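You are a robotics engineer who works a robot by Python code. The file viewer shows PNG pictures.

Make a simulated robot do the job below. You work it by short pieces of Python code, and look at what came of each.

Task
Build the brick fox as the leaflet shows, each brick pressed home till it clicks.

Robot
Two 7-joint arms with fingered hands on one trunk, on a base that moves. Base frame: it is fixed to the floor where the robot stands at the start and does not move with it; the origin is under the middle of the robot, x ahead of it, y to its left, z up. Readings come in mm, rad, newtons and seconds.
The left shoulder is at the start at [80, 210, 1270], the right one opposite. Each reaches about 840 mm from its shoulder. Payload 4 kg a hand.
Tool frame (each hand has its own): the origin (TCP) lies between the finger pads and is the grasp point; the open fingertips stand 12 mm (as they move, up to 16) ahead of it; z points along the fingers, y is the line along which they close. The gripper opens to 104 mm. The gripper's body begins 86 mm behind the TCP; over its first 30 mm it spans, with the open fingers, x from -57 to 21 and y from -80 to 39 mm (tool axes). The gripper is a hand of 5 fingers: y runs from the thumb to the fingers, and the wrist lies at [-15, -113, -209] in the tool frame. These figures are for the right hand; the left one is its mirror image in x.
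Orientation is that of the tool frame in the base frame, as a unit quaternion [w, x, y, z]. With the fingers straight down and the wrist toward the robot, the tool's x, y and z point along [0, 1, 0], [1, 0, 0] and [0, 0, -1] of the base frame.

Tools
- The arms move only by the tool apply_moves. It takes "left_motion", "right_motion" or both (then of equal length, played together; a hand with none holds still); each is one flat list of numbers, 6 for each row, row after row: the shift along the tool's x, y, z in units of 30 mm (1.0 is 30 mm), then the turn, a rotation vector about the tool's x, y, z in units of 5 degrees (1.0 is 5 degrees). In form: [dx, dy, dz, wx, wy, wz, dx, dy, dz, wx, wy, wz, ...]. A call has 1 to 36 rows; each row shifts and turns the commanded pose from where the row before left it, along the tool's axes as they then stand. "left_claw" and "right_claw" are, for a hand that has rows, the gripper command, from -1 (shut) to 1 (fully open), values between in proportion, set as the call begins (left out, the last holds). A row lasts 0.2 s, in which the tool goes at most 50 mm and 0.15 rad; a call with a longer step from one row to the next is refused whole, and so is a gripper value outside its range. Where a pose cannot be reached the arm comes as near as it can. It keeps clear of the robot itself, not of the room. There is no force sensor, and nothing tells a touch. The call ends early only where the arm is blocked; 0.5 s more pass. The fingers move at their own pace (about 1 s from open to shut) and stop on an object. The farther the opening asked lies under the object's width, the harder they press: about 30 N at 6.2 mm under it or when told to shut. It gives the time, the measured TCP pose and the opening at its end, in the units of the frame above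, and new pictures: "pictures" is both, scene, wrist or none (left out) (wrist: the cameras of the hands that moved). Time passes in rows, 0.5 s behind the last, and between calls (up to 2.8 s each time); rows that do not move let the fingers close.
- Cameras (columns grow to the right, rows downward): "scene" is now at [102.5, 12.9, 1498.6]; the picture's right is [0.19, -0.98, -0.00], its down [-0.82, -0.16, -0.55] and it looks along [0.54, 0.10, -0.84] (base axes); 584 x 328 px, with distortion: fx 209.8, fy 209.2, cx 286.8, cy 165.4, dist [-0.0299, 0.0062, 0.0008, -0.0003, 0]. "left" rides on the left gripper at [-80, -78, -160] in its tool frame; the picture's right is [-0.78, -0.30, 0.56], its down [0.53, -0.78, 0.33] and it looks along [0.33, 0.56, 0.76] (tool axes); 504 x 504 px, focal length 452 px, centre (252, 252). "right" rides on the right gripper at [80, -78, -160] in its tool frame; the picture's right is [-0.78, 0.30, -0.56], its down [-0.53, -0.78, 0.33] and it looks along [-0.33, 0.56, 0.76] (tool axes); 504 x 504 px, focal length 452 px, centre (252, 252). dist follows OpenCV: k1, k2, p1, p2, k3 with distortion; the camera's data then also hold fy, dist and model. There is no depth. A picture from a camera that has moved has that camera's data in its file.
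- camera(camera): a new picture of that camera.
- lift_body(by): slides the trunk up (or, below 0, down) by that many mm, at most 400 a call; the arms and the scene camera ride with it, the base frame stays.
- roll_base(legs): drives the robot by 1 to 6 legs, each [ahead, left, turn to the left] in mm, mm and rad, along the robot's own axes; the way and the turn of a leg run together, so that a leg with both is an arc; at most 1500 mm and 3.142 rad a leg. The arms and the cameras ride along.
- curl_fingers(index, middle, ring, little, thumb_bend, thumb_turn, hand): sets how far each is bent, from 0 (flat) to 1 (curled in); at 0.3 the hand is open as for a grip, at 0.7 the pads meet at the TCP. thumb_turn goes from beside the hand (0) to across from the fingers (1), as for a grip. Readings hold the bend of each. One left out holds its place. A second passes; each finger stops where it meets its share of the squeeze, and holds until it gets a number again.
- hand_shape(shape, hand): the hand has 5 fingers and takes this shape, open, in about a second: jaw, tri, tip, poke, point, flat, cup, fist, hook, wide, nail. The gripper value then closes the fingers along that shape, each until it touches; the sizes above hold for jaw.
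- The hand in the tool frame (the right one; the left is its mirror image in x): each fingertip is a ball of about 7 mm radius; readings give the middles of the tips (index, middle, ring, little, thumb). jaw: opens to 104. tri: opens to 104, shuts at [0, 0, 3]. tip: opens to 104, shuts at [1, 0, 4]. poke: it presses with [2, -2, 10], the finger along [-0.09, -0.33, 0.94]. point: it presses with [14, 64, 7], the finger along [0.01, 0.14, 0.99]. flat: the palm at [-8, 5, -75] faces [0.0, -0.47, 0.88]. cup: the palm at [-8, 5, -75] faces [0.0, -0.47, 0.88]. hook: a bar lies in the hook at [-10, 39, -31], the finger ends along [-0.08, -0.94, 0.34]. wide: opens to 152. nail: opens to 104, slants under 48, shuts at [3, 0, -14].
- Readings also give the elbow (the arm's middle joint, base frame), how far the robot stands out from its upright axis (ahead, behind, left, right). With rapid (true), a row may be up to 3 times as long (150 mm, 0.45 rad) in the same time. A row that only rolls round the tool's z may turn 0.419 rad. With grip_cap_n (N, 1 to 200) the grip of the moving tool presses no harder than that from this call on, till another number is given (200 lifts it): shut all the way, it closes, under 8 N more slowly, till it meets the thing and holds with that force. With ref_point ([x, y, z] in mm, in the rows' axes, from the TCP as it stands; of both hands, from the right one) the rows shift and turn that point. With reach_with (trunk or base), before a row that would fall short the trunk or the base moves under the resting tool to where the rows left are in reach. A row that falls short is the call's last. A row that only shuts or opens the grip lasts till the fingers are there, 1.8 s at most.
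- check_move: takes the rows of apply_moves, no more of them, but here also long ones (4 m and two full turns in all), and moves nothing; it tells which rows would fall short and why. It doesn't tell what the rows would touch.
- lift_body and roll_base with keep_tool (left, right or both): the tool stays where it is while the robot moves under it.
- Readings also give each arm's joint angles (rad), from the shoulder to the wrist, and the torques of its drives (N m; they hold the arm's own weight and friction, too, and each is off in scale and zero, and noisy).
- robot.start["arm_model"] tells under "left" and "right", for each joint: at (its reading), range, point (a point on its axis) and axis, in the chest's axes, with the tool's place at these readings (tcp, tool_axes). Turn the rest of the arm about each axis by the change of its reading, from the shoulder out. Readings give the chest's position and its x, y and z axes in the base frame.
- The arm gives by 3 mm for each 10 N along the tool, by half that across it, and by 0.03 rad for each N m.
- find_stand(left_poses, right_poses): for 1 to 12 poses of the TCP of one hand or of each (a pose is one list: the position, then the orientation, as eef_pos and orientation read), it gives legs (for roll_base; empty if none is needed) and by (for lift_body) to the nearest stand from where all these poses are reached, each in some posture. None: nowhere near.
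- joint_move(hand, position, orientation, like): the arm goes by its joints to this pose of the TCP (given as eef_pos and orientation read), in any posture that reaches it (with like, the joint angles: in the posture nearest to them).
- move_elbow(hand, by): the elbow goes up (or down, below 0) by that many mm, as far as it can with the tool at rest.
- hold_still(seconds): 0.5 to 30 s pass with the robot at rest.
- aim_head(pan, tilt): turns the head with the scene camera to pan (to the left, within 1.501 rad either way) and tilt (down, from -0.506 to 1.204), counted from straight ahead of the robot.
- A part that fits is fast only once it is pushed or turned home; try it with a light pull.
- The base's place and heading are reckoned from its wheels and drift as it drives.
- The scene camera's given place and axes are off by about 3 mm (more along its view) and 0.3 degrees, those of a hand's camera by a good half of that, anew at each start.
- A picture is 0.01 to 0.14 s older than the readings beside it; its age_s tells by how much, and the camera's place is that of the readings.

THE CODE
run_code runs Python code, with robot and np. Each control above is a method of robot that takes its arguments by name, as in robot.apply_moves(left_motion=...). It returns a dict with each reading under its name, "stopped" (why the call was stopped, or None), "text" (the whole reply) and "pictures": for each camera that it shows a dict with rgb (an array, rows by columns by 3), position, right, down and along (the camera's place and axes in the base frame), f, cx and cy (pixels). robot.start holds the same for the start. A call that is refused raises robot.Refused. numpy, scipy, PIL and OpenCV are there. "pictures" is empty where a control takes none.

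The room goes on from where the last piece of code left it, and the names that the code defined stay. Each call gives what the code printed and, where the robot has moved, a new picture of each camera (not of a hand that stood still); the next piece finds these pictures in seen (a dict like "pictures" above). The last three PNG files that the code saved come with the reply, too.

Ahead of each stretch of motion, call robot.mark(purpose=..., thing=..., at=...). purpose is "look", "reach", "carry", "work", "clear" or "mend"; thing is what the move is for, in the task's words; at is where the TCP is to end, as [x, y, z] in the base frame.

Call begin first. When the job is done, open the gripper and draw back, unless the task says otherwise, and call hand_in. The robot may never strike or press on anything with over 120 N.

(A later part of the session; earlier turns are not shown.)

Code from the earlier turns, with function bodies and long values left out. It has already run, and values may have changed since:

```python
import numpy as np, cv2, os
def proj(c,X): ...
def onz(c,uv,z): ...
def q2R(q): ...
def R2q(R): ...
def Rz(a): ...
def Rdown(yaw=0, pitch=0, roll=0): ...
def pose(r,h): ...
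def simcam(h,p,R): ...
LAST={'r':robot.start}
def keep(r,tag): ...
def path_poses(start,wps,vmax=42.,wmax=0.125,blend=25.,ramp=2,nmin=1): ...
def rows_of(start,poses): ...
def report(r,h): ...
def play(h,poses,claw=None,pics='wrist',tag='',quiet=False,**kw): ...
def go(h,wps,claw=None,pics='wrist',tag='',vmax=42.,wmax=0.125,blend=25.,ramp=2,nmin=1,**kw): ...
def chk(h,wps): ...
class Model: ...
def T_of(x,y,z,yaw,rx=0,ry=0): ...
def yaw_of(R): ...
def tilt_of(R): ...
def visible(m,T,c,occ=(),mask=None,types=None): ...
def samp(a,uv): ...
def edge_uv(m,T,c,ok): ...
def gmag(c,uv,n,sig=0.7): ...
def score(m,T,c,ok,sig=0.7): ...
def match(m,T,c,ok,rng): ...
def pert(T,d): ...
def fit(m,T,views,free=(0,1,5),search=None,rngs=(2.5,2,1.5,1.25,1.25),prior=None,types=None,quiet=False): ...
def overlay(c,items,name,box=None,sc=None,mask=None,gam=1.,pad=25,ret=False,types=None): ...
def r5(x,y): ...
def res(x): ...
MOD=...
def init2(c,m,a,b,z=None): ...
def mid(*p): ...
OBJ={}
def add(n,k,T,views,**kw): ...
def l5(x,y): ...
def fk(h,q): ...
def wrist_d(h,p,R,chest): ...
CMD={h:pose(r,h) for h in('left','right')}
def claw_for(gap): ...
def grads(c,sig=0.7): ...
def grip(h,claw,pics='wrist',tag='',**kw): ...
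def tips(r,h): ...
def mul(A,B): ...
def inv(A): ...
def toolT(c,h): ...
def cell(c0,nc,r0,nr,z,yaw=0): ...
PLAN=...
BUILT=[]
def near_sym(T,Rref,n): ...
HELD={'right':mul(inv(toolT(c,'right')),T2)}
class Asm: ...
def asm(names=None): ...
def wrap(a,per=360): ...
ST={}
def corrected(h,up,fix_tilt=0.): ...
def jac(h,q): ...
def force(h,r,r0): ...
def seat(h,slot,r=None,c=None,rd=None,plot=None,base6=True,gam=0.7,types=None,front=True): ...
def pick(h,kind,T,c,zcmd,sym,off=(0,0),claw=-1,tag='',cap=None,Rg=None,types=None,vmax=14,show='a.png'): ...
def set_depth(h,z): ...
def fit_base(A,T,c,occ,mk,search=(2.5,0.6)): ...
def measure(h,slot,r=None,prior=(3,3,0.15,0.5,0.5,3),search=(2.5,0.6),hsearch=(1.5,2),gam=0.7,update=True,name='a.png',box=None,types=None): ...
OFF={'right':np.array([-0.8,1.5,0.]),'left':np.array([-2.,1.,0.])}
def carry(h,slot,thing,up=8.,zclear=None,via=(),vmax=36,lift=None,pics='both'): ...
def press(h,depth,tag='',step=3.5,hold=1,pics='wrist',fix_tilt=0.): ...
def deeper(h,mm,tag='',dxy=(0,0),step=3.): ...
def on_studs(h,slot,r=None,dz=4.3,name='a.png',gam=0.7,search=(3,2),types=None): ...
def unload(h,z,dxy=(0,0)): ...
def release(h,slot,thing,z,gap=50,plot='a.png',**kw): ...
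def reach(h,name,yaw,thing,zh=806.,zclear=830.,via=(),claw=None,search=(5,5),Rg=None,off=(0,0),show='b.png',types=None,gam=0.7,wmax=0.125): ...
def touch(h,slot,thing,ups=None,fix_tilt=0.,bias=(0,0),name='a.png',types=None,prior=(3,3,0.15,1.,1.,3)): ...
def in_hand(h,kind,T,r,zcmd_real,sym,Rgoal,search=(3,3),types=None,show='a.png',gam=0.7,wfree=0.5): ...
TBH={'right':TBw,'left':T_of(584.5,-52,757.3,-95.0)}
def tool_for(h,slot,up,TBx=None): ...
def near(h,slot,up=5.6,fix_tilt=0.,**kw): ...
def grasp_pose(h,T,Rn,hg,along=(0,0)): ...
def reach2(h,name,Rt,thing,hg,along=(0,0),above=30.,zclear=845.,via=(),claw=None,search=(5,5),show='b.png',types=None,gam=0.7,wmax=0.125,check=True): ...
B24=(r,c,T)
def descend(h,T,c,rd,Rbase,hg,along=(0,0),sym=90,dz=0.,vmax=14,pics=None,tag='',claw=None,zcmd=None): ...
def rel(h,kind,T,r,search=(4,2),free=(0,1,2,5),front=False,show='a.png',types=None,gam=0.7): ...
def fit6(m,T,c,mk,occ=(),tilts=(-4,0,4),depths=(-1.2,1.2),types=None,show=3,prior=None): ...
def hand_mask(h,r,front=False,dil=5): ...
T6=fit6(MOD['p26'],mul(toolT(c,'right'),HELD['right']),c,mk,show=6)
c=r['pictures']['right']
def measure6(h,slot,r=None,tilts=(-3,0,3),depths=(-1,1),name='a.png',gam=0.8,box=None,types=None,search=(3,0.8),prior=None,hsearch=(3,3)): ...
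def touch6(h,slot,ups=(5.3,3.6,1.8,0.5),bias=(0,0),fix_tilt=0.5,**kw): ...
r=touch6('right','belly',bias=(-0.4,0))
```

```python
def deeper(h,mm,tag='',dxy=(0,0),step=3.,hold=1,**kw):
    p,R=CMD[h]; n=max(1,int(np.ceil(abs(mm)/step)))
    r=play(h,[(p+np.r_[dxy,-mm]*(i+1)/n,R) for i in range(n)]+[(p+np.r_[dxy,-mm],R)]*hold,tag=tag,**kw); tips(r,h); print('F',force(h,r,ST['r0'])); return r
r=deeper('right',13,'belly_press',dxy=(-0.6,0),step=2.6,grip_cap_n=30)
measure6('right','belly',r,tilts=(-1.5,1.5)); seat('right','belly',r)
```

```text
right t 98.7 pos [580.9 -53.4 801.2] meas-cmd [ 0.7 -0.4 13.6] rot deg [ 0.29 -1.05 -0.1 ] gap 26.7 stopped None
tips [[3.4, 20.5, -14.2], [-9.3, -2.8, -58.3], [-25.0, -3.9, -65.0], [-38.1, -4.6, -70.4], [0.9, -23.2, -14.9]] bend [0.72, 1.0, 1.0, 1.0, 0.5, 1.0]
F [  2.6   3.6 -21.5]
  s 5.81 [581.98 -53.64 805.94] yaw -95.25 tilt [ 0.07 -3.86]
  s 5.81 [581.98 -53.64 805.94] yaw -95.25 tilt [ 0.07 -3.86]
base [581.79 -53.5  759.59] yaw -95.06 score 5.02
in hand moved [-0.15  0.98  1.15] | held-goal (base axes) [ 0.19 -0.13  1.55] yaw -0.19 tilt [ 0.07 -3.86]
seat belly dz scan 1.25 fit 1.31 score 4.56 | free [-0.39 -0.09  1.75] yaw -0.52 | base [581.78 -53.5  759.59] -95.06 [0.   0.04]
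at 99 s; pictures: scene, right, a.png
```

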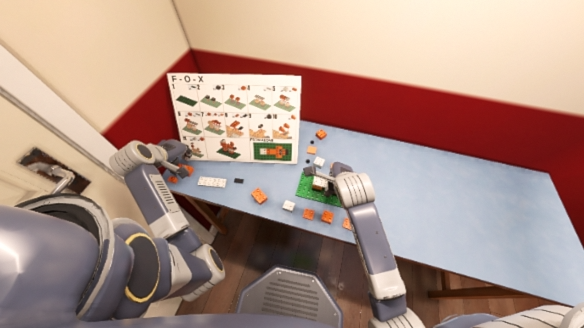

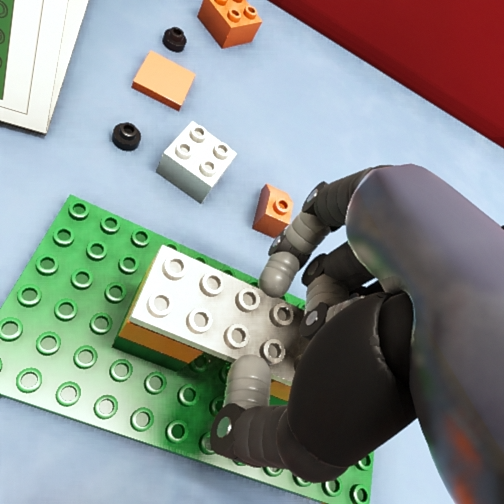

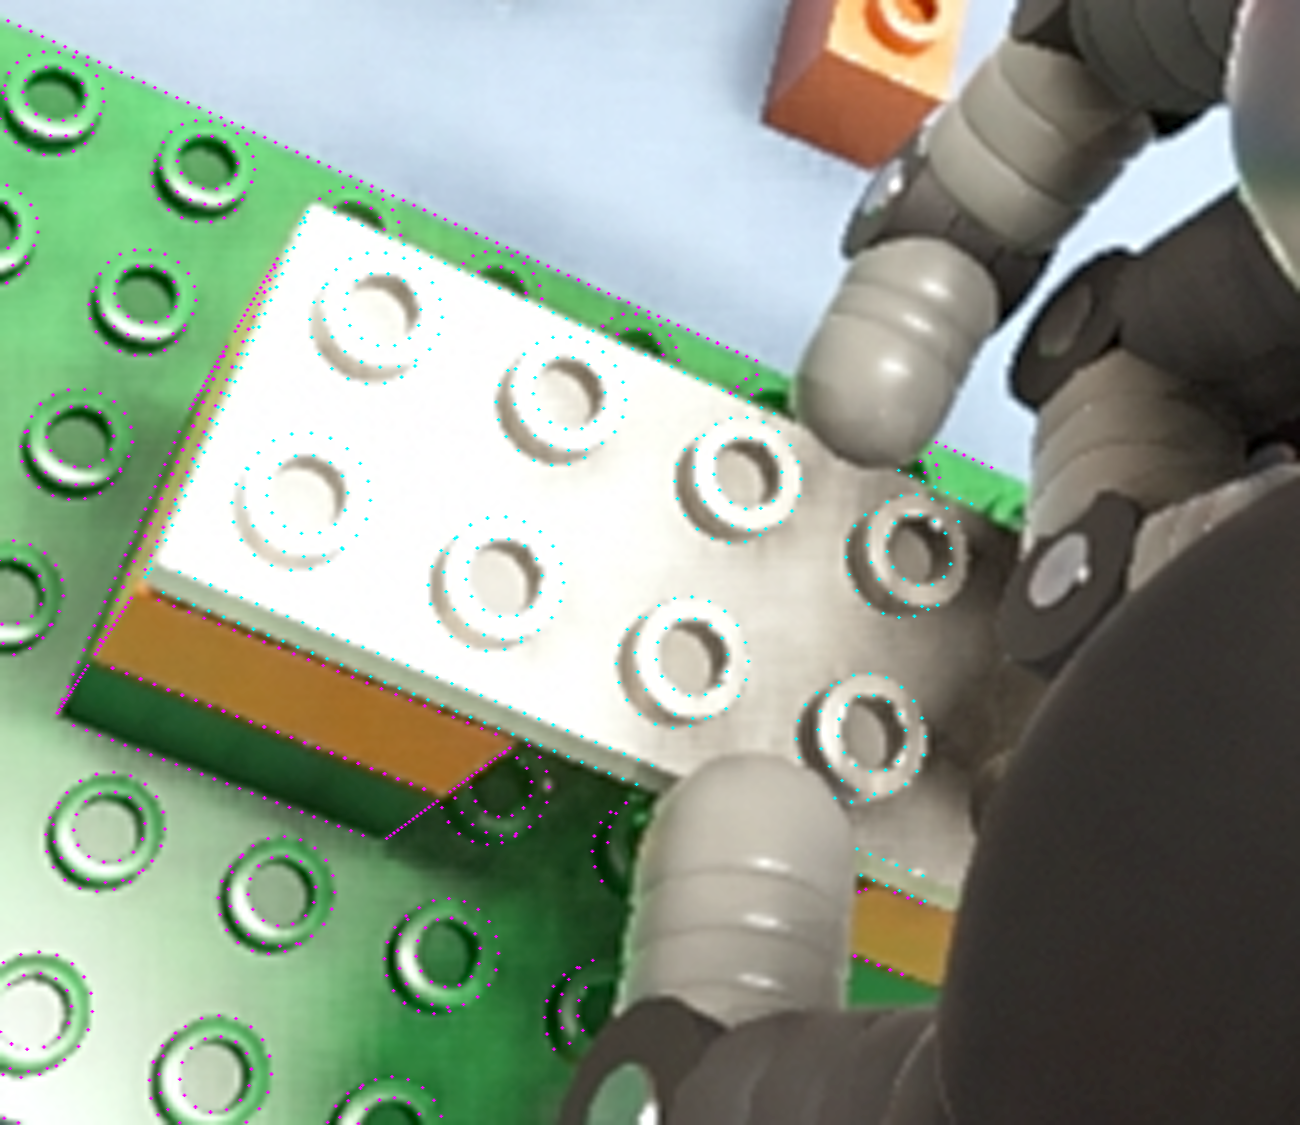

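```python
r=deeper('right',8,'belly_press2',dxy=(0,0),step=2.7)
measure6('right','belly',r,tilts=(-1.5,1.5)); seat('right','belly',r)
```

```text
right t 99.7 pos [579.6 -52.  790.3] meas-cmd [-0.6  1.  10.7] rot deg [ 0.31 -0.89 -0.01] gap 27.5 stopped None
tips [[2.9, 18.5, -17.1], [-8.7, -3.1, -58.8], [-25.0, -3.9, -65.0], [-37.6, -5.2, -70.3], [1.7, -20.7, -17.2]] bend [0.73, 1.0, 1.0, 1.0, 0.5, 1.0]
F [  1.3  -0.1 -19.2]
  s 5.90 [582.26 -53.51 804.14] yaw -95.10 tilt [ 0.2  -0.57]
  s 5.85 [582.38 -53.56 803.93] yaw -95.12 tilt [ 0.12 -0.74]
base [582.19 -53.61 759.52] yaw -95.27 score 5.00
in hand moved [-0.37 -0.96  8.3 ] | held-goal (base axes) [ 0.07  0.1  -0.18] yaw 0.16 tilt [ 0.2  -0.57]
seat belly dz scan -0.25 fit -0.20 score 5.93 | free [-0.22  0.14  0.29] yaw 0.04 | base [582.19 -53.61 759.52] -95.25 [ 0.07 -0.02]
at 100 s; pictures: scene, right, a.png
```

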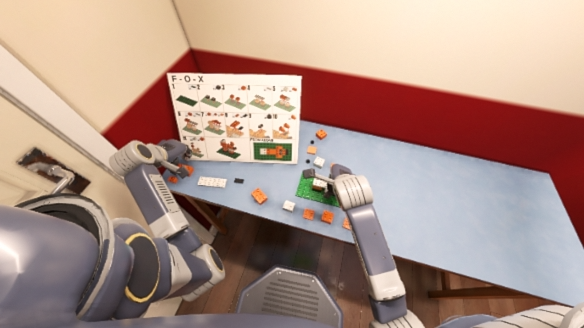

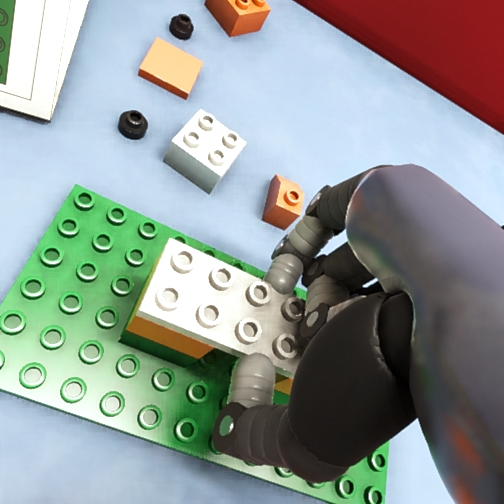

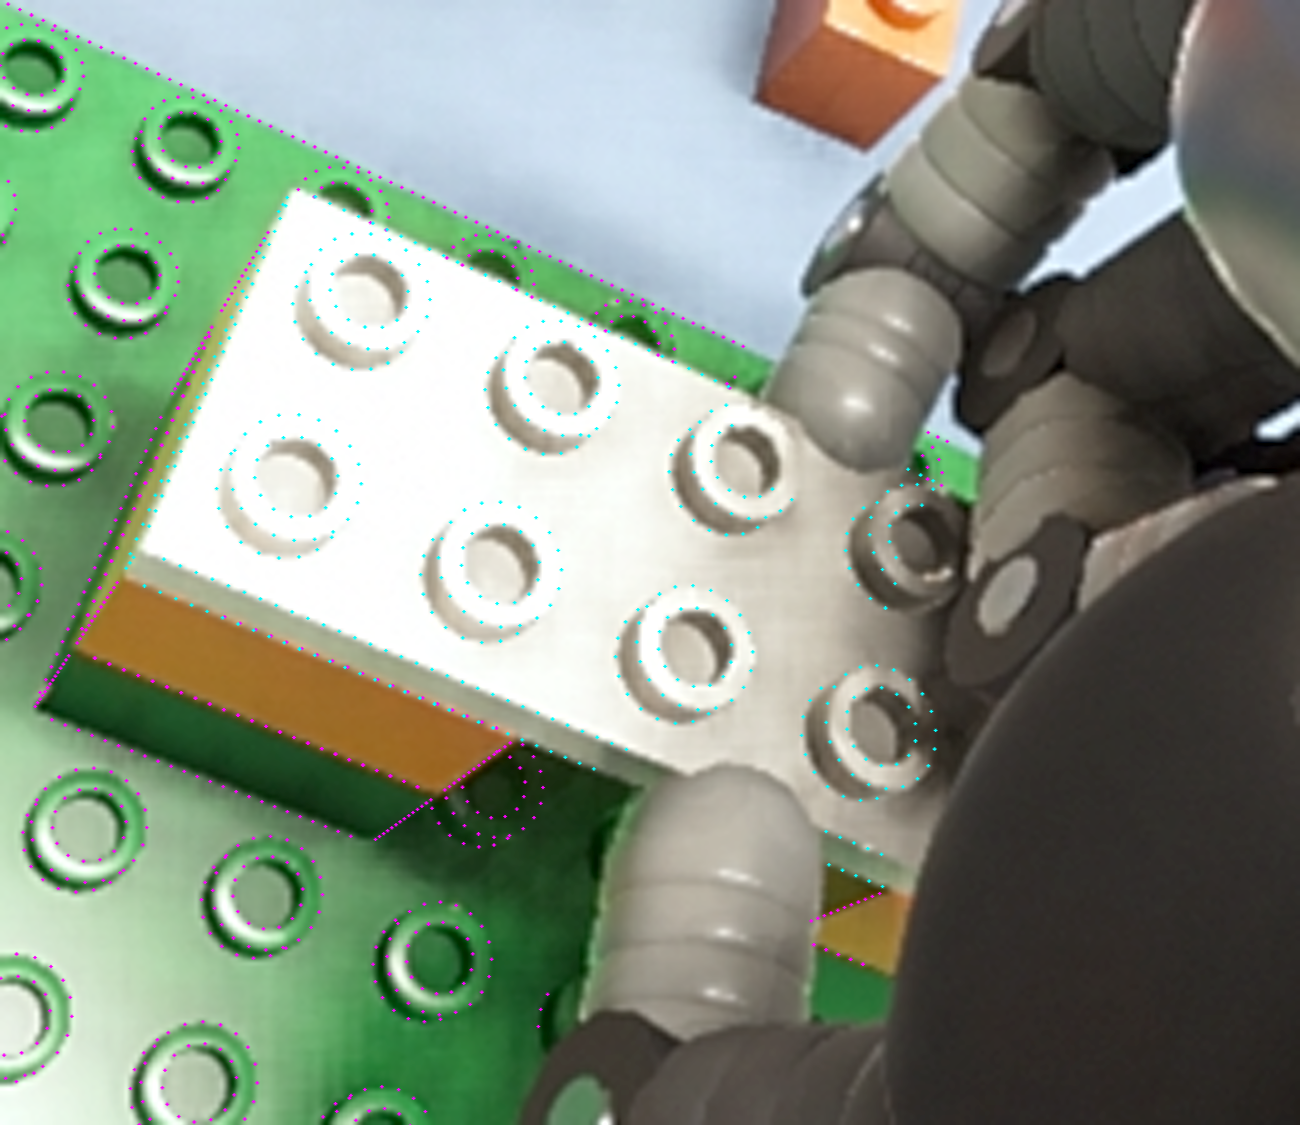

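```python
r=release('right','belly','white 2x6 plate',789.5,gap=50,plot=None); tips(r,'right')
measure6('right','belly',r,tilts=(0,),depths=(0,),hsearch=None)
p,R=CMD['right']
robot.mark(purpose='reach',thing='white 2x2 brick',at=[686,-17,776])
r=go('right',[(p+[0,0,42],R),([660,-25,850],Rdown(-14))],pics=None,blend=14,grip_cap_n=200)
r=robot.hand_shape(shape='tri',hand='right'); keep(r,'tri')
OBJ['wb'][1]=T_of(685.5,-16.5,760.2,-17.2)
r,c,T=reach2('right','wb',Rdown(-17.2),'white 2x2 brick',13,above=33,zclear=808,claw=claw_for(48))
```

```text
right t 101.9 pos [580.3 -52.3 791.6] meas-cmd [0.1 0.7 2.1] rot deg [-0.13 -0.36 -0.13] gap 50.1 stopped None
seat belly dz scan -0.25 fit -0.20 score 5.96 | free [-0.18  0.11  0.22] yaw 0.06 | base [581.39 -53.42 760.18] -95.45 [ 0.09 -0.02]
tips [[1.7, 31.8, -11.7], [-7.8, -5.1, -50.6], [-25.3, -7.0, -54.8], [-37.6, -7.8, -62.0], [0.4, -33.5, -12.6]] bend [0.58, 0.95, 0.95, 0.97, 0.38, 1.0]
  s 6.01 [581.32 -53.55 805.07] yaw -95.58 tilt [-0.49 -0.43]
base [581.38 -53.43 760.19] yaw -95.47 score 4.86
in hand moved [ 0.57 -0.4  -0.89] | held-goal (base axes) [-0.06 -0.12  0.08] yaw -0.10 tilt [-0.49 -0.43]
right t 103.6 pos [656.5 -25.6 848.8] meas-cmd [-3.5 -0.6 -1.2] rot deg [0.02 0.16 0.19] gap 50.1 stopped None
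right t 105.4 pos [681.9 -18.2 807.1] meas-cmd [-2.5 -2.3 -1.4] rot deg [ 0.16 -0.02 -0.05] gap 58.5 stopped None
fit [685.31 -17.88 760.2 ] yaw -17.01 tilt [-0.  0.] n 364 med 0.13
at 105 s; pictures: scene, right, a.png, b.png
```

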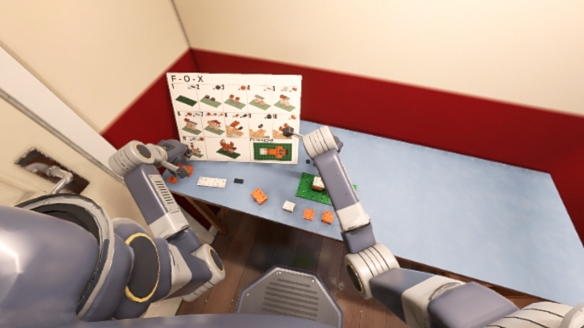

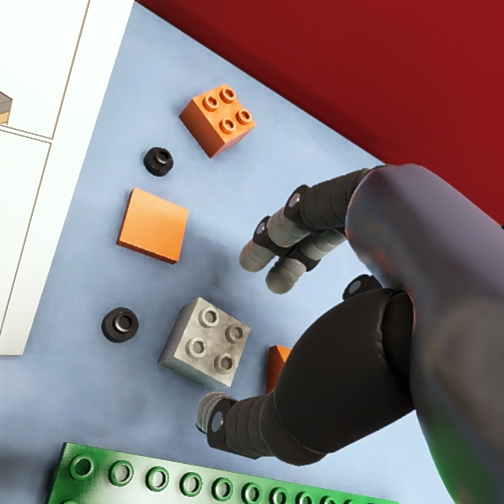

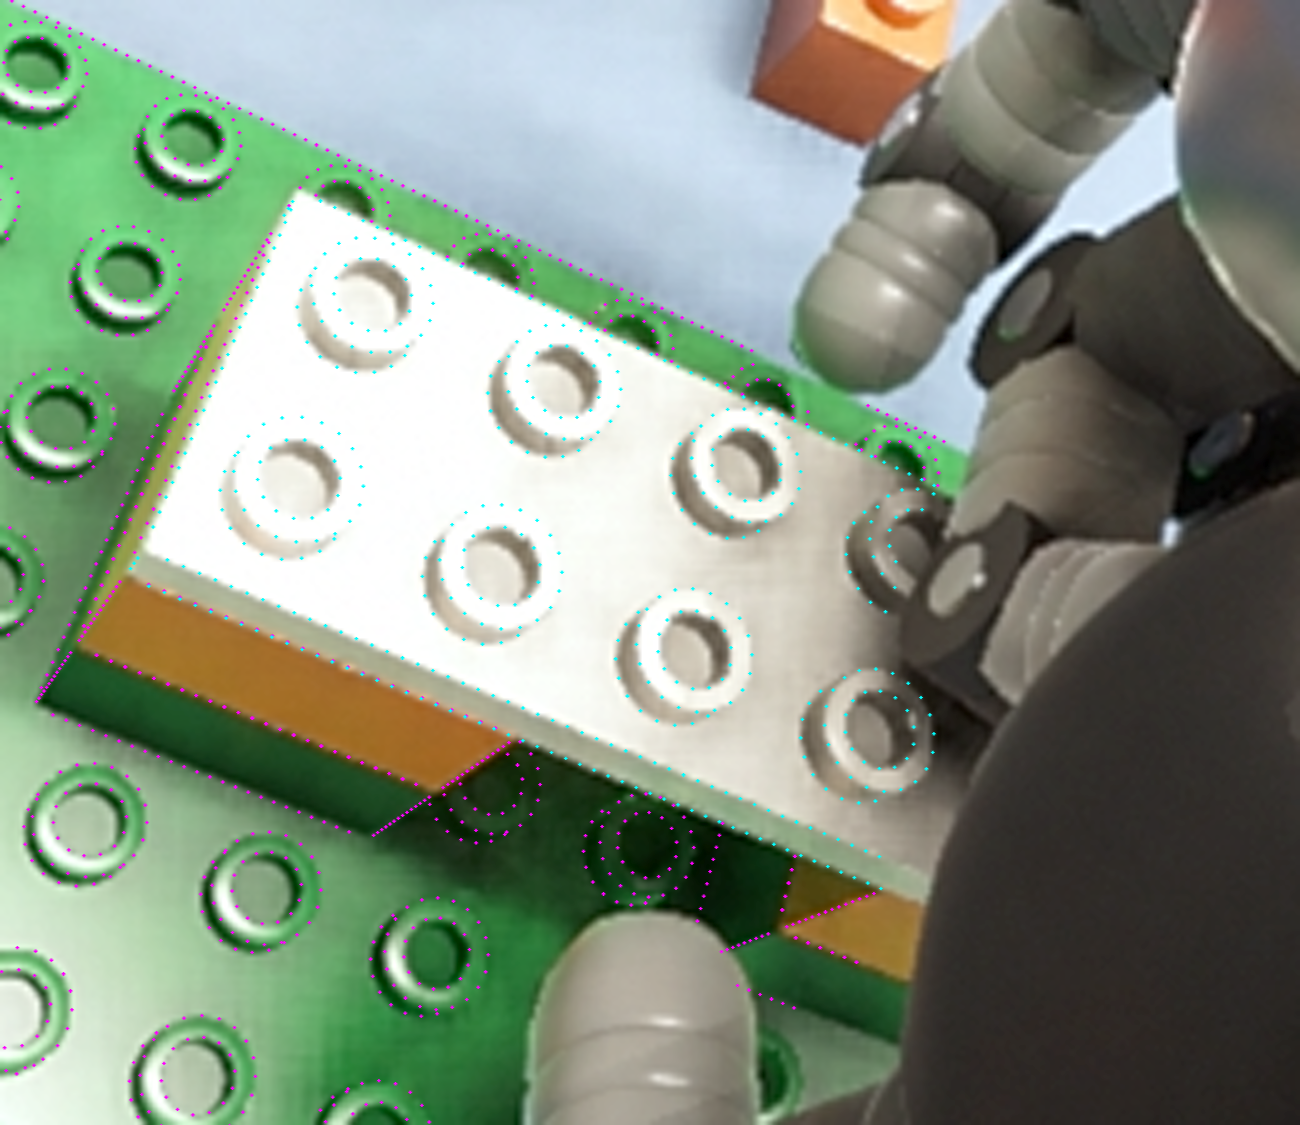

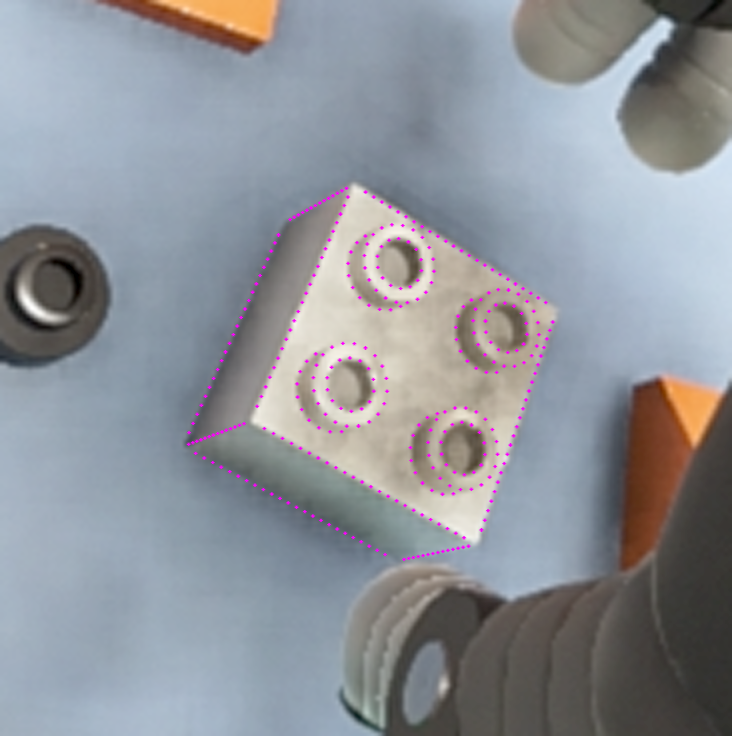

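```python
mk=hand_mask('right',r)
def at_px(c,m,px,yaw,z,ztop=None):
    X=onz(c,[px],z+(m.h if ztop is None else ztop)); return T_of(X[0],X[1],z,yaw)
OBJ['t22']=[MOD['t22'],fit(MOD['t22'],at_px(c,MOD['t22'],(154,225),0,760.2),[(c,(),mk)],search=(3,8))]
OBJ['e1']=[MOD['rnd'],fit(MOD['rnd'],at_px(c,MOD['rnd'],(122,324),0,760.2),[(c,(),mk)],search=(3,0),free=(0,1))]
OBJ['e2']=[MOD['rnd'],fit(MOD['rnd'],at_px(c,MOD['rnd'],(160,159),0,760.2),[(c,(),mk)],search=(3,0),free=(0,1))]
OBJ['or_c']=[MOD['b22'],fit(MOD['b22'],init2(c,MOD['b22'],mid((211,103),(228,124)),mid((228,95),(245,116)),760.2),[(c,(),mk)],search=(3,6))]
overlay(c,[OBJ[k] for k in('t22','e1','e2','or_c')],'b.png',sc=4,pad=10)
print('wall',onz(c,[(140,3),(250,78),(380,160)],760),'leaflet corner',onz(c,[(23,354)],760))
r=descend('right',T,c,r,None,13,zcmd=775.5)
r=grip('right',-1,tag='wb_grip'); tips(r,'right')
T2=in_hand('right','b22',T,r,775.8,4,Rz(-95-12),show=None)
TBH['right']=T_of(582,-53.4,760.2,-95.4); OFF['right']=np.array([-1.2,0.8,0.])
r=carry('right','chest','white 2x2 brick',up=7,zclear=846)
measure('right','chest',r)
```

```text
fit [742.85  15.52 760.2 ] yaw -3.47 tilt [-0.  0.] n 153 med 0.13
fit [688.04  23.29 760.2 ] yaw 0.00 tilt [-0.  0.] n 105 med 0.22
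fit [782.39  19.23 760.2 ] yaw 0.00 tilt [-0.  0.] n 102 med 0.21
fit [823.94 -11.11 760.2 ] yaw -39.86 tilt [-0.  0.] n 354 med 0.16
wall [[ 896.19642248   47.86725492  760.        ]
 [ 885.2504876   -37.61700758  760.        ]
 [ 875.40897021 -171.91835592  760.        ]] leaflet corner [668.69479991  59.41793978 760.        ]
to [685.6 -16.3 775.5] turn 0.14
right t 106.9 pos [684.4 -15.4 776.1] meas-cmd [-1.2  0.9  0.6] rot deg [ 0.23 -0.12 -0.09] gap 47.9 stopped None
right t 108.8 pos [684.3 -15.5 776.1] meas-cmd [-1.3  0.8  0.6] rot deg [ 0.16 -0.02 -0.09] gap 23.7 stopped None
tips [[8.4, 20.1, 4.7], [-10.2, 19.5, 3.3], [-24.8, -7.1, -59.8], [-35.6, -6.8, -67.5], [1.0, -20.5, 3.2]] bend [0.61, 0.61, 0.98, 1.0, 0.59, 1.0]
fit [685.48 -18.15 760.52] yaw -19.09 tilt [-0.  0.] n 312 med 0.17
fit [685.6  -18.32 760.24] yaw -19.02 tilt [-0.  0.] n 313 med 0.16
in hand [-2.08  1.28 16.05] depth by height 15.92 by size 16.20 finger mid y -0.20
right t 110.9 pos [575.8 -82.7 835.5] meas-cmd [-3.2  1.3  1. ] rot deg [-0.12  0.21 -0.29] gap 23.4 stopped None
tips [[8.4, 20.1, 4.7], [-9.4, 19.1, 3.9], [-24.9, -4.8, -66.8], [-37.3, -5.2, -71.0], [-0.4, -20.4, 2.9]] bend [0.61, 0.61, 1.0, 1.0, 0.59, 1.0]
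held fit [579.22 -84.69 818.33] yaw -94.55 tilt [0.08 0.37] n 463 med 0.08
base [581.67 -53.63 760.78] yaw -95.44 score 5.52
in hand moved [ 0.25 -0.21 -0.01] | held-goal (base axes) [0.58 0.8  6.36] yaw 0.88 tilt [0.08 0.37]
at 111 s; pictures: scene, right, b.png, a.png
```

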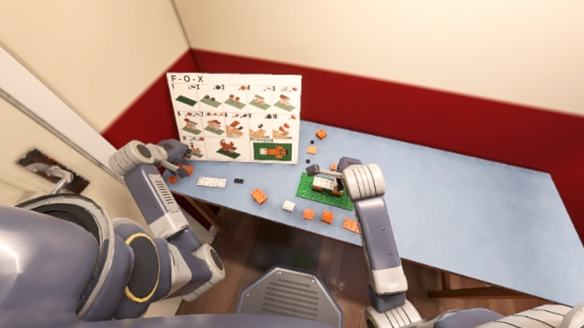

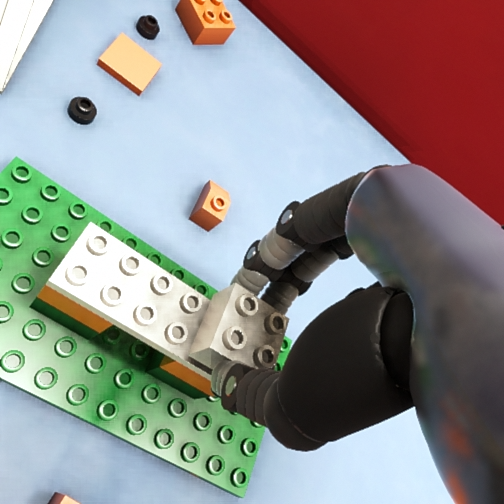

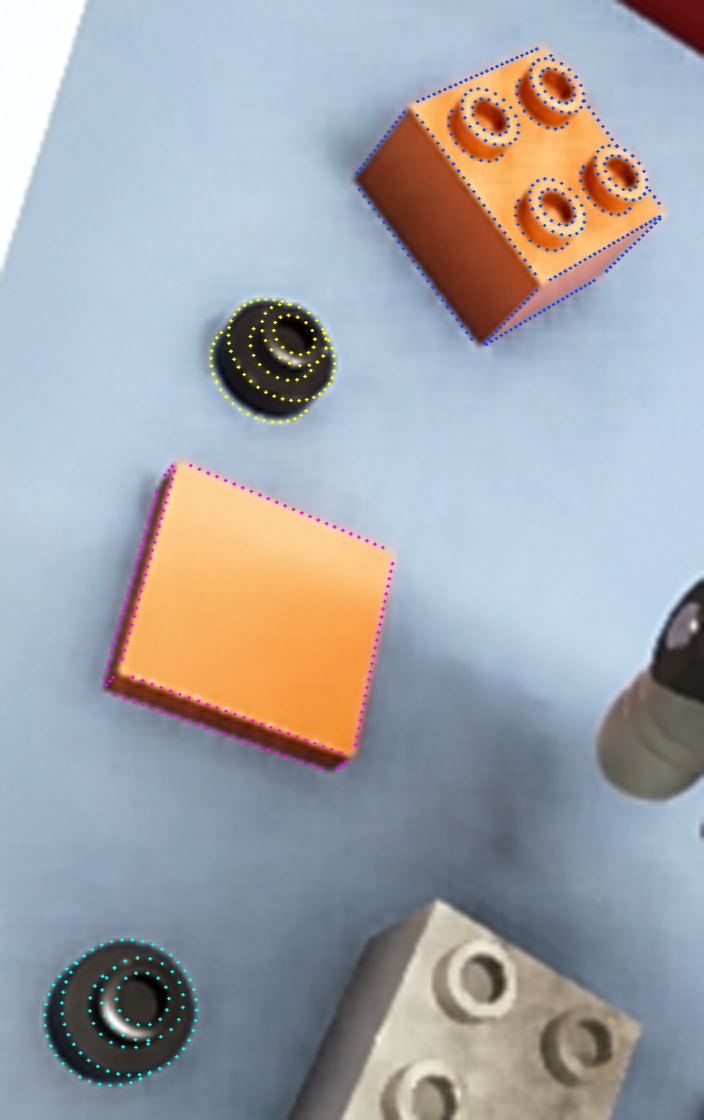

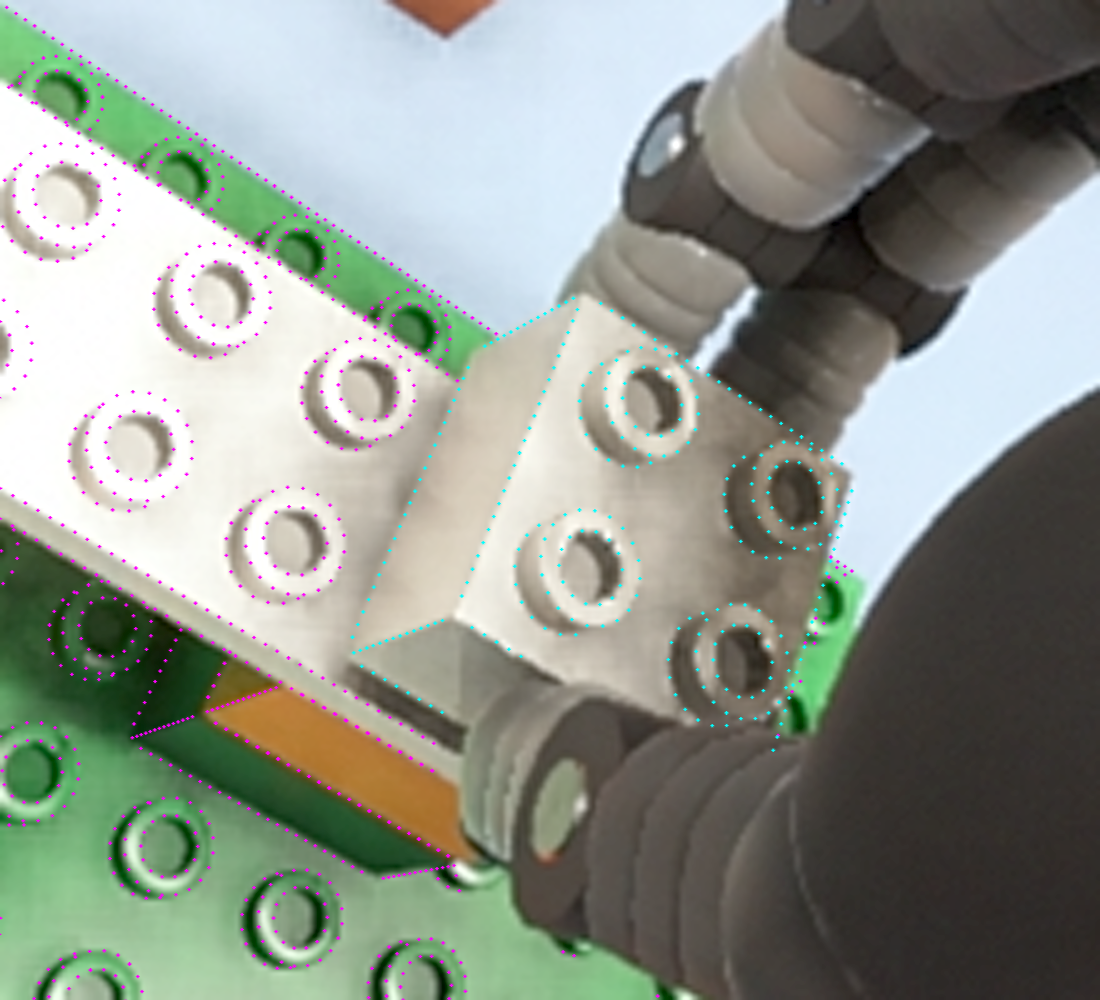

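```python
r=touch('right','chest','white 2x2 brick',bias=(-0.3,0))
```

```text
right t 111.8 pos [575.2 -83.3 831. ] meas-cmd [-3.   1.5  2.6] rot deg [-0.29  0.05  0.27] gap 23.4 stopped None
F [ 0.4 -2.1 -5.3]
held fit [579.83 -84.44 815.51] yaw -94.95 tilt [-0.13  0.31] n 464 med 0.07
base [582.05 -52.97 760.74] yaw -95.50 score 5.47
in hand moved [-0.03 -0.06 -0.01] | held-goal (base axes) [0.85 0.39 3.57] yaw 0.55 tilt [-0.13  0.31]
seat chest dz scan 2.25 fit 2.29 score 2.80 | free [-0.47  0.32  2.96] yaw 0.84 | base [582.06 -52.98 760.75] -95.50 [-0.01 -0.04]
at 112 s; pictures: scene, a.png
```

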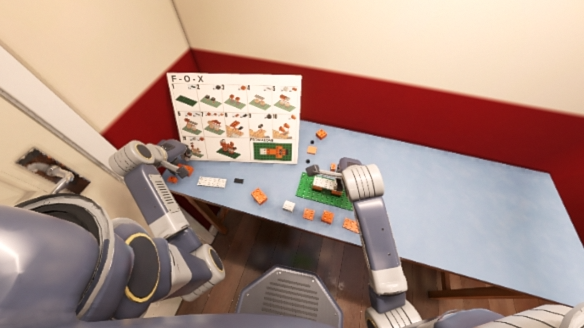

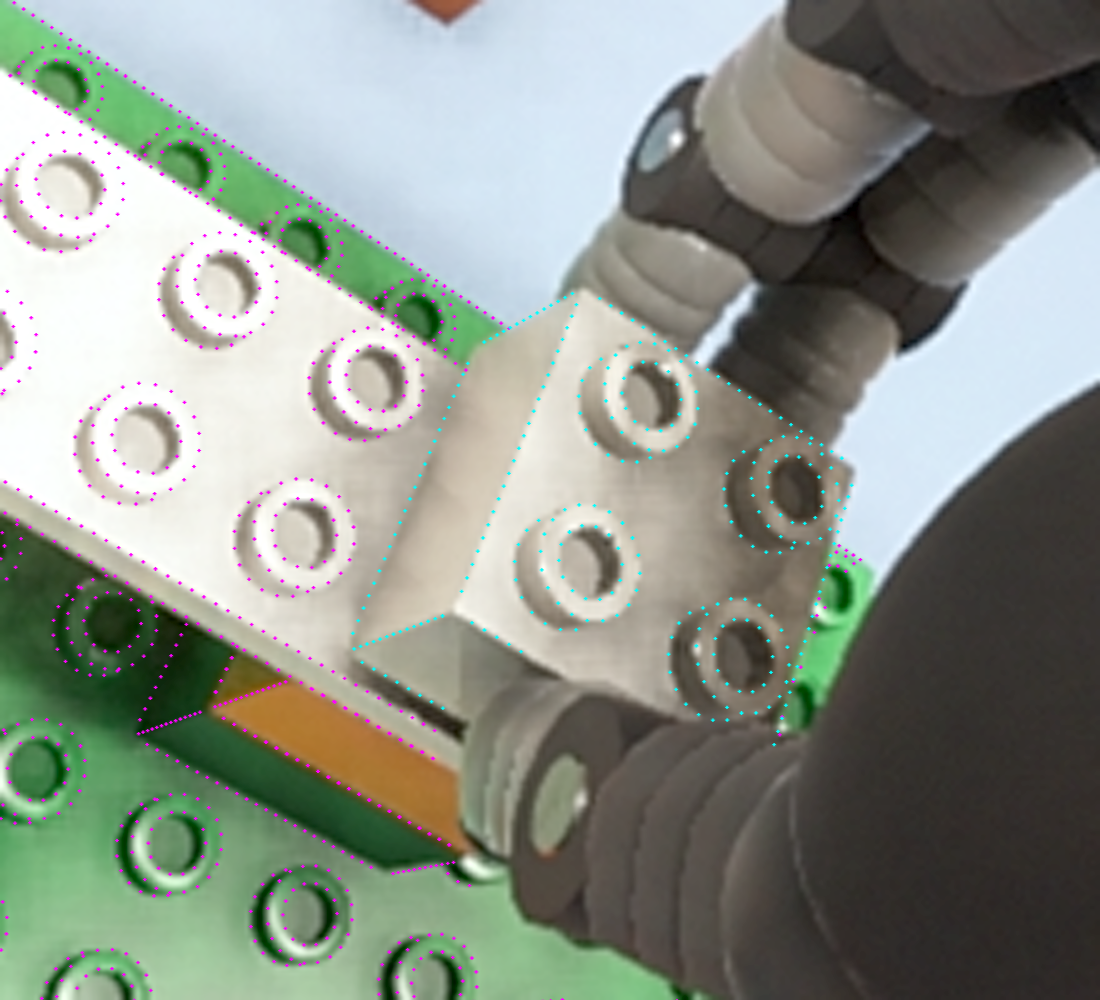

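```python
def deeper(h,mm,tag='',dxy=(0,0),dyaw=0.,step=3.4,hold=1,**kw):
    p,R=CMD[h]; R2=Rz(dyaw)@R; n=max(1,int(np.ceil((mm-1)/step)))
    zs=[min(1,mm)]+list(np.linspace(min(1,mm),mm,n+1)[1:])+[mm]*hold
    r=play(h,[(p+np.r_[dxy,-z],R2) for z in zs],tag=tag,**kw); tips(r,h); print('F',force(h,r,ST['r0'])); return r
r=deeper('right',18,'chest_press',dxy=(-1.3,-0.5),dyaw=-0.4)
seat('right','chest',r,plot='a.png')
```

```text
right t 113.3 pos [576.5 -83.  825.2] meas-cmd [-0.4  2.3 14.8] rot deg [ 0.07 -1.01  0.02] gap 24.0 stopped None
tips [[8.2, 18.4, 2.0], [-9.5, 17.7, 3.0], [-24.4, -3.9, -65.6], [-37.3, -5.2, -71.0], [0.0, -20.4, 2.4]] bend [0.62, 0.62, 1.0, 1.0, 0.58, 1.0]
F [ -0.1  -2.5 -25.1]
seat chest dz scan 0.25 fit 0.13 score 5.01 | free [ 0.33 -0.53 -0.72] yaw 0.19 | base [580.75 -52.84 760.07] -95.38 [ 0.05 -0.03]
at 113 s; pictures: scene, right, a.png
```

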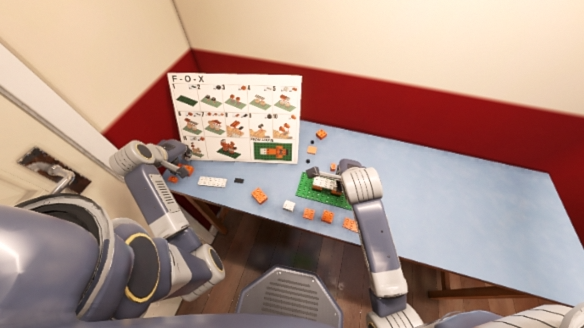

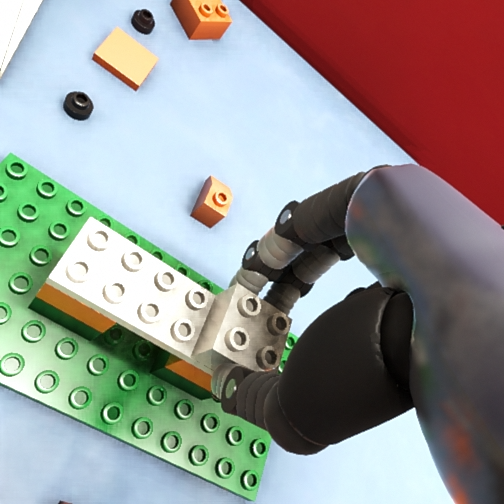

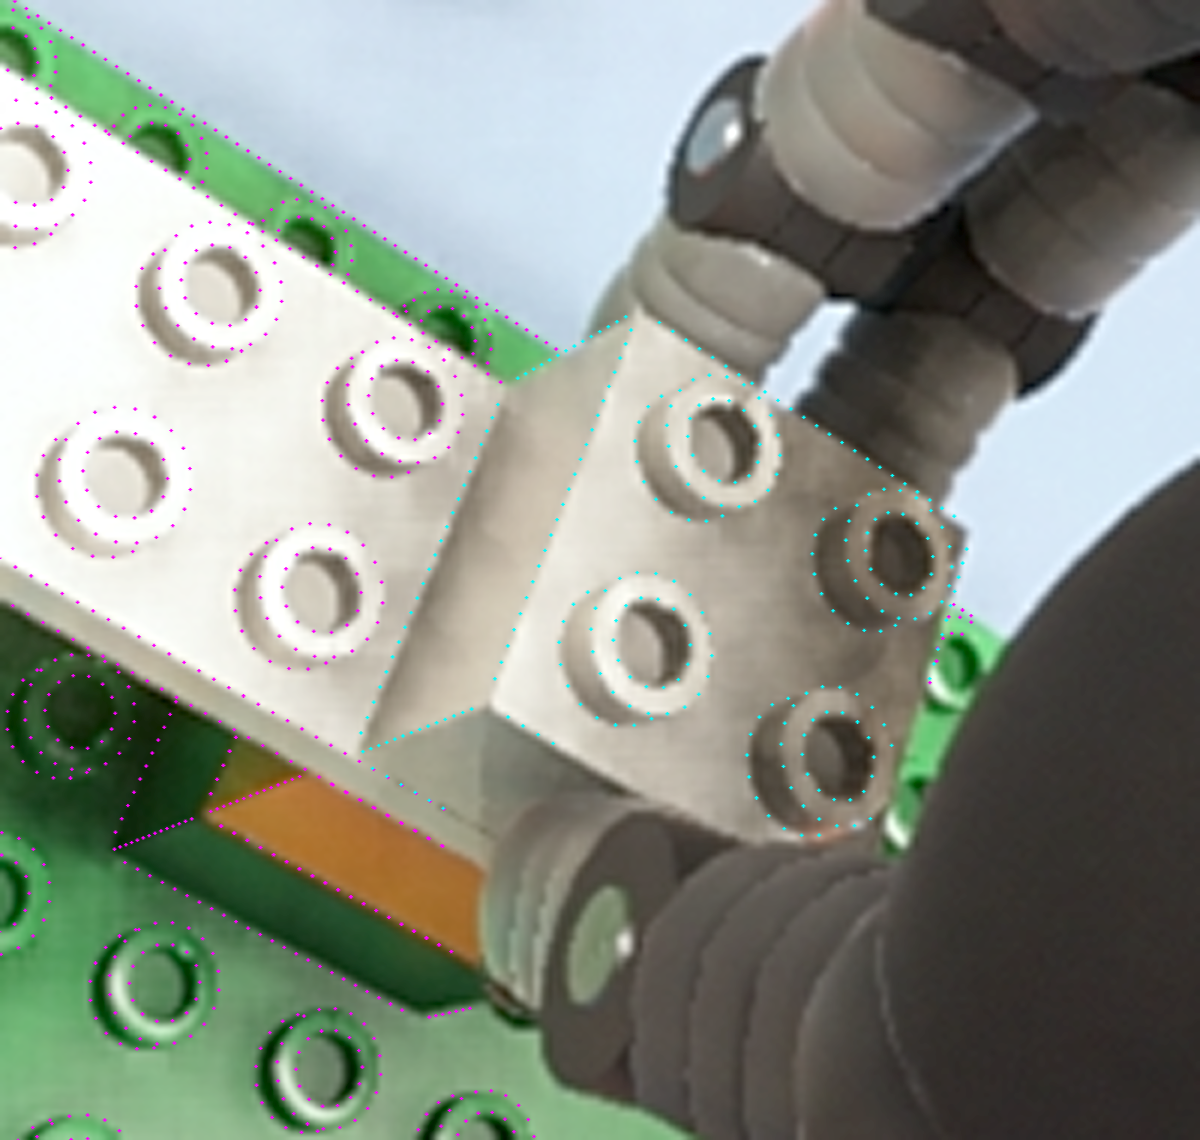

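```python
r=release('right','chest','white 2x2 brick',824.5,gap=48,plot=None)
p,R=CMD['right']
robot.mark(purpose='clear',thing='white 2x2 brick',at=[530,-320,865])
r=go('right',[(p+[0,0,40],R),([530,-320,865],R)],pics='both',blend=16,tag='rwait')
rl=LAST['r']; cl=robot.camera(camera='left')['pictures']['left']
T=fit(MOD['b24'],B24[2],[(cl,(),hand_mask('left',rl))],search=(3,2))
robot.mark(purpose='reach',thing='orange 2x4 brick',at=[560,455,775])
r=descend('left',T,cl,rl,None,12.3,along=(6,0),pics='wrist',tag='b24_down'); print('F',force('left',r,rl))
T=rel('left','b24',T,r,search=(2,1),show=None)
r=grip('left',-1,tag='b24_grip'); tips(r,'left')
T2=in_hand('left','b24',T,r,toolT(r['pictures']['left'],'left')[0][2],2,Rz(-95),wfree=0.8)
```

```text
right t 115.8 pos [574.5 -85.  823.4] meas-cmd [-2.4  0.3 -1.1] rot deg [-0.2   0.13 -0.14] gap 48.5 stopped None
seat chest dz scan 0.00 fit 0.13 score 4.79 | free [ 0.24 -0.51 -0.65] yaw 0.04 | base [581.25 -53.11 760.91] -95.42 [-0.09 -0.09]
right t 118.0 pos [ 528.6 -320.7  864.5] meas-cmd [-1.4 -0.7 -0.5] rot deg [-0.05 -0.04  0.19] gap 48.5 stopped None
fit [558.6  460.25 757.2 ] yaw -94.49 tilt [-0.  0.] n 523 med 0.16
to [557.4 455.7 776.7] turn 0.16
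left t 119.3 pos [558.8 452.6 777.4] meas-cmd [ 1.4 -3.1  0.7] rot deg [ 0.22  0.04 -0.2 ] gap 47.0 stopped None
F [-1.9 -1.1  1.4]
fit [559.45 462.17 756.22] yaw -94.42 tilt [-0.  0.] n 447 med 0.14
in tool [ 2.53  1.57 21.27]
left t 120.6 pos [558.6 452.8 777.6] meas-cmd [ 1.2 -2.9  0.9] rot deg [0.05 0.02 0.04] gap 29.1 stopped None
tips [[-9.7, 19.7, 2.9], [9.4, 20.1, 3.7], [25.4, -6.7, -57.4], [35.7, -8.0, -62.9], [-1.0, -20.2, 2.4]] bend [0.6, 0.6, 0.96, 0.97, 0.58, 1.0]
fit [557.26 462.39 756.93] yaw -94.87 tilt [-0.  0.] n 381 med 0.23
fit [557.68 462.79 756.35] yaw -94.95 tilt [-0.  0.] n 381 med 0.23
in hand [ 2.690e+00 -1.000e-02  2.124e+01] depth by height 19.33 by size 19.92 finger mid y -0.25
at 121 s; pictures: scene, right, left, a.png
```

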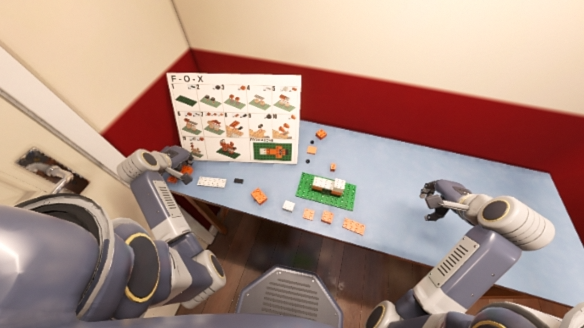

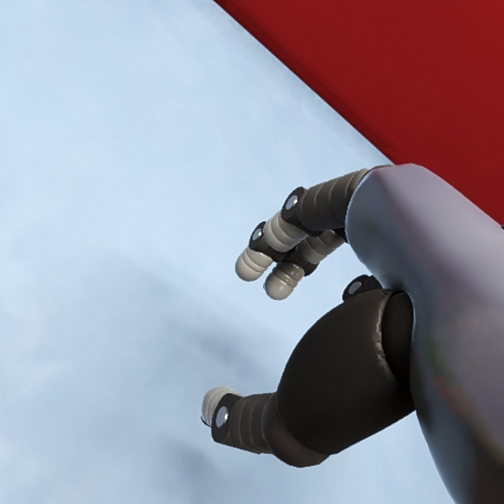

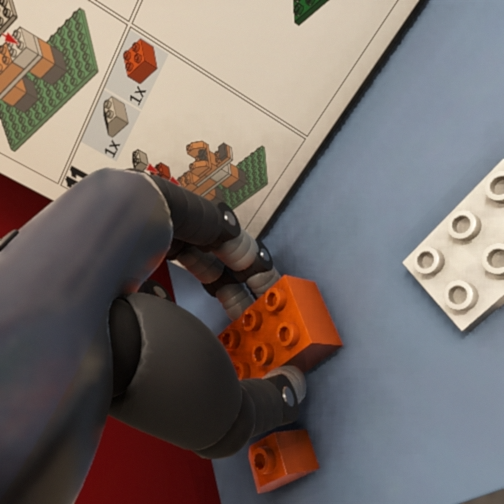

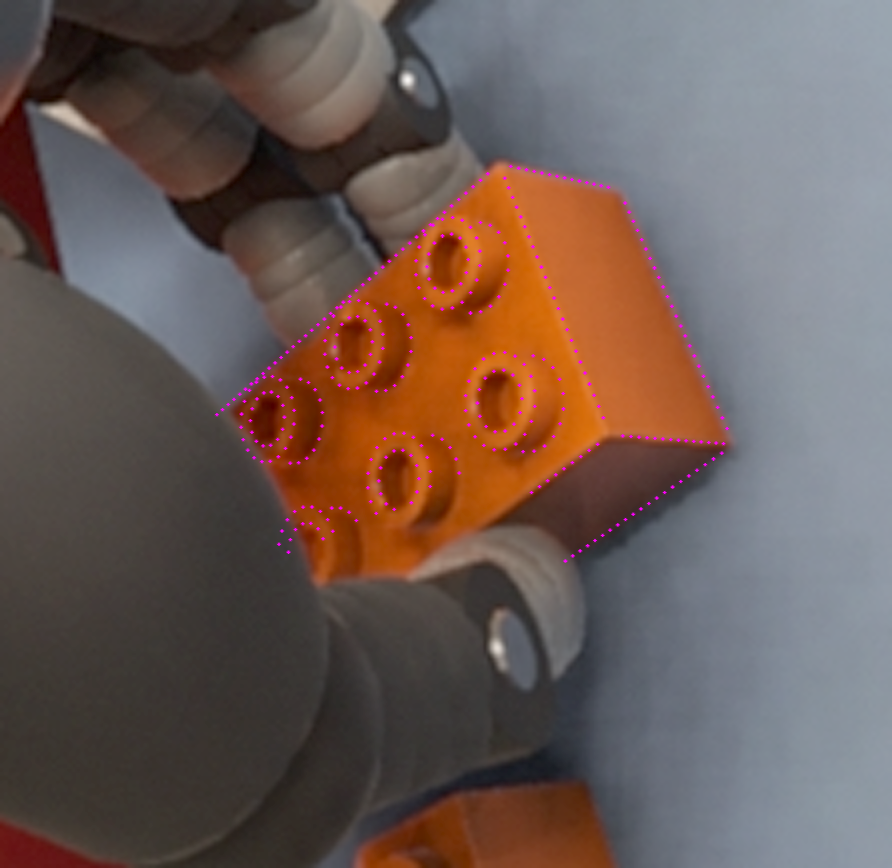

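```python
def carry(h,slot,thing,up=8.,zclear=None,via=(),vmax=36,lift=None,pics='both',side=(0,0),wmax=0.125):
    tg=tool_for(h,slot,up); sv=TBH[h][1]@np.r_[side,0]; tg=(tg[0]-OFF[h]+sv,tg[1]); p0,Rr=CMD[h]
    zc=zclear or max(tg[0][2]+22,p0[2]+35)
    wps=[(np.r_[p0[:2],lift or zc],Rr)]+[(np.array(a,float),b) for a,b in via]+[(np.r_[tg[0][:2],zc],tg[1]),tg]
    t=robot.check_move(**{h+'_motion':rows_of(CMD[h],path_poses(CMD[h],wps,vmax,wmax,14))})['text']
    if not t.startswith('every row'): print(t); raise RuntimeError('not in reach')
    robot.mark(purpose='carry',thing=thing,at=tool_for(h,slot,0)[0].tolist())
    r=go(h,wps,pics=pics,tag=slot+'_hover',vmax=vmax,blend=14,wmax=wmax); tips(r,h); return r
c=r['pictures']['left']; T3=fit6(MOD['b24'],T2,c,hand_mask('left',r,True),tilts=(-2,0,2),depths=(-1,1))
HELD['left']=mul(inv(toolT(c,'left')),T3); print(HELD['left'][0])
TBH['left']=T_of(577,-54.3,758,-95.5); ST['TBleft']=TBH['left']; OFF['left']=np.array([-0.5,0.,0.5])
Rl=CMD['left'][1]
r=carry('left','body','orange 2x4 brick',up=8,lift=818,zclear=868,side=(-4,0),via=[([545,400,845],Rl)],vmax=42)
measure6('left','body',r,tilts=(-1.5,0,1.5),search=(4,1))
```

```text
s 3.38 [556.83 462.43 756.99] yaw -94.61 tilt [0.24 1.23]
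  s 3.38 [556.83 462.43 756.99] yaw -94.61 tilt [0.24 1.23]
  s 3.38 [556.83 462.43 757.  ] yaw -94.61 tilt [0.24 1.23]
[ 2.49126485 -0.74759045 20.64066418]
left t 124.3 pos [581.2 -45.  840.5] meas-cmd [ 2.1 -2.9  4.5] rot deg [-0.41 -0.62  0.23] gap 23.0 stopped None
tips [[-9.7, 19.1, 4.1], [6.9, 20.4, 4.2], [25.4, -4.0, -65.8], [37.0, -5.0, -70.8], [0.3, -20.2, 1.7]] bend [0.61, 0.6, 1.0, 1.0, 0.59, 1.0]
  s 2.52 [580.44 -36.37 820.37] yaw -95.90 tilt [-7.92  1.76]
  s 2.46 [580.5  -36.22 820.49] yaw -95.94 tilt [-7.39  1.41]
base [575.32 -52.54 758.29] yaw -95.74 score 3.78
in hand moved [ 1.2  -0.31 -1.41] | held-goal (base axes) [ 3.51  0.25 10.89] yaw -0.16 tilt [-7.92  1.76]
at 124 s; pictures: scene, left, a.png
```

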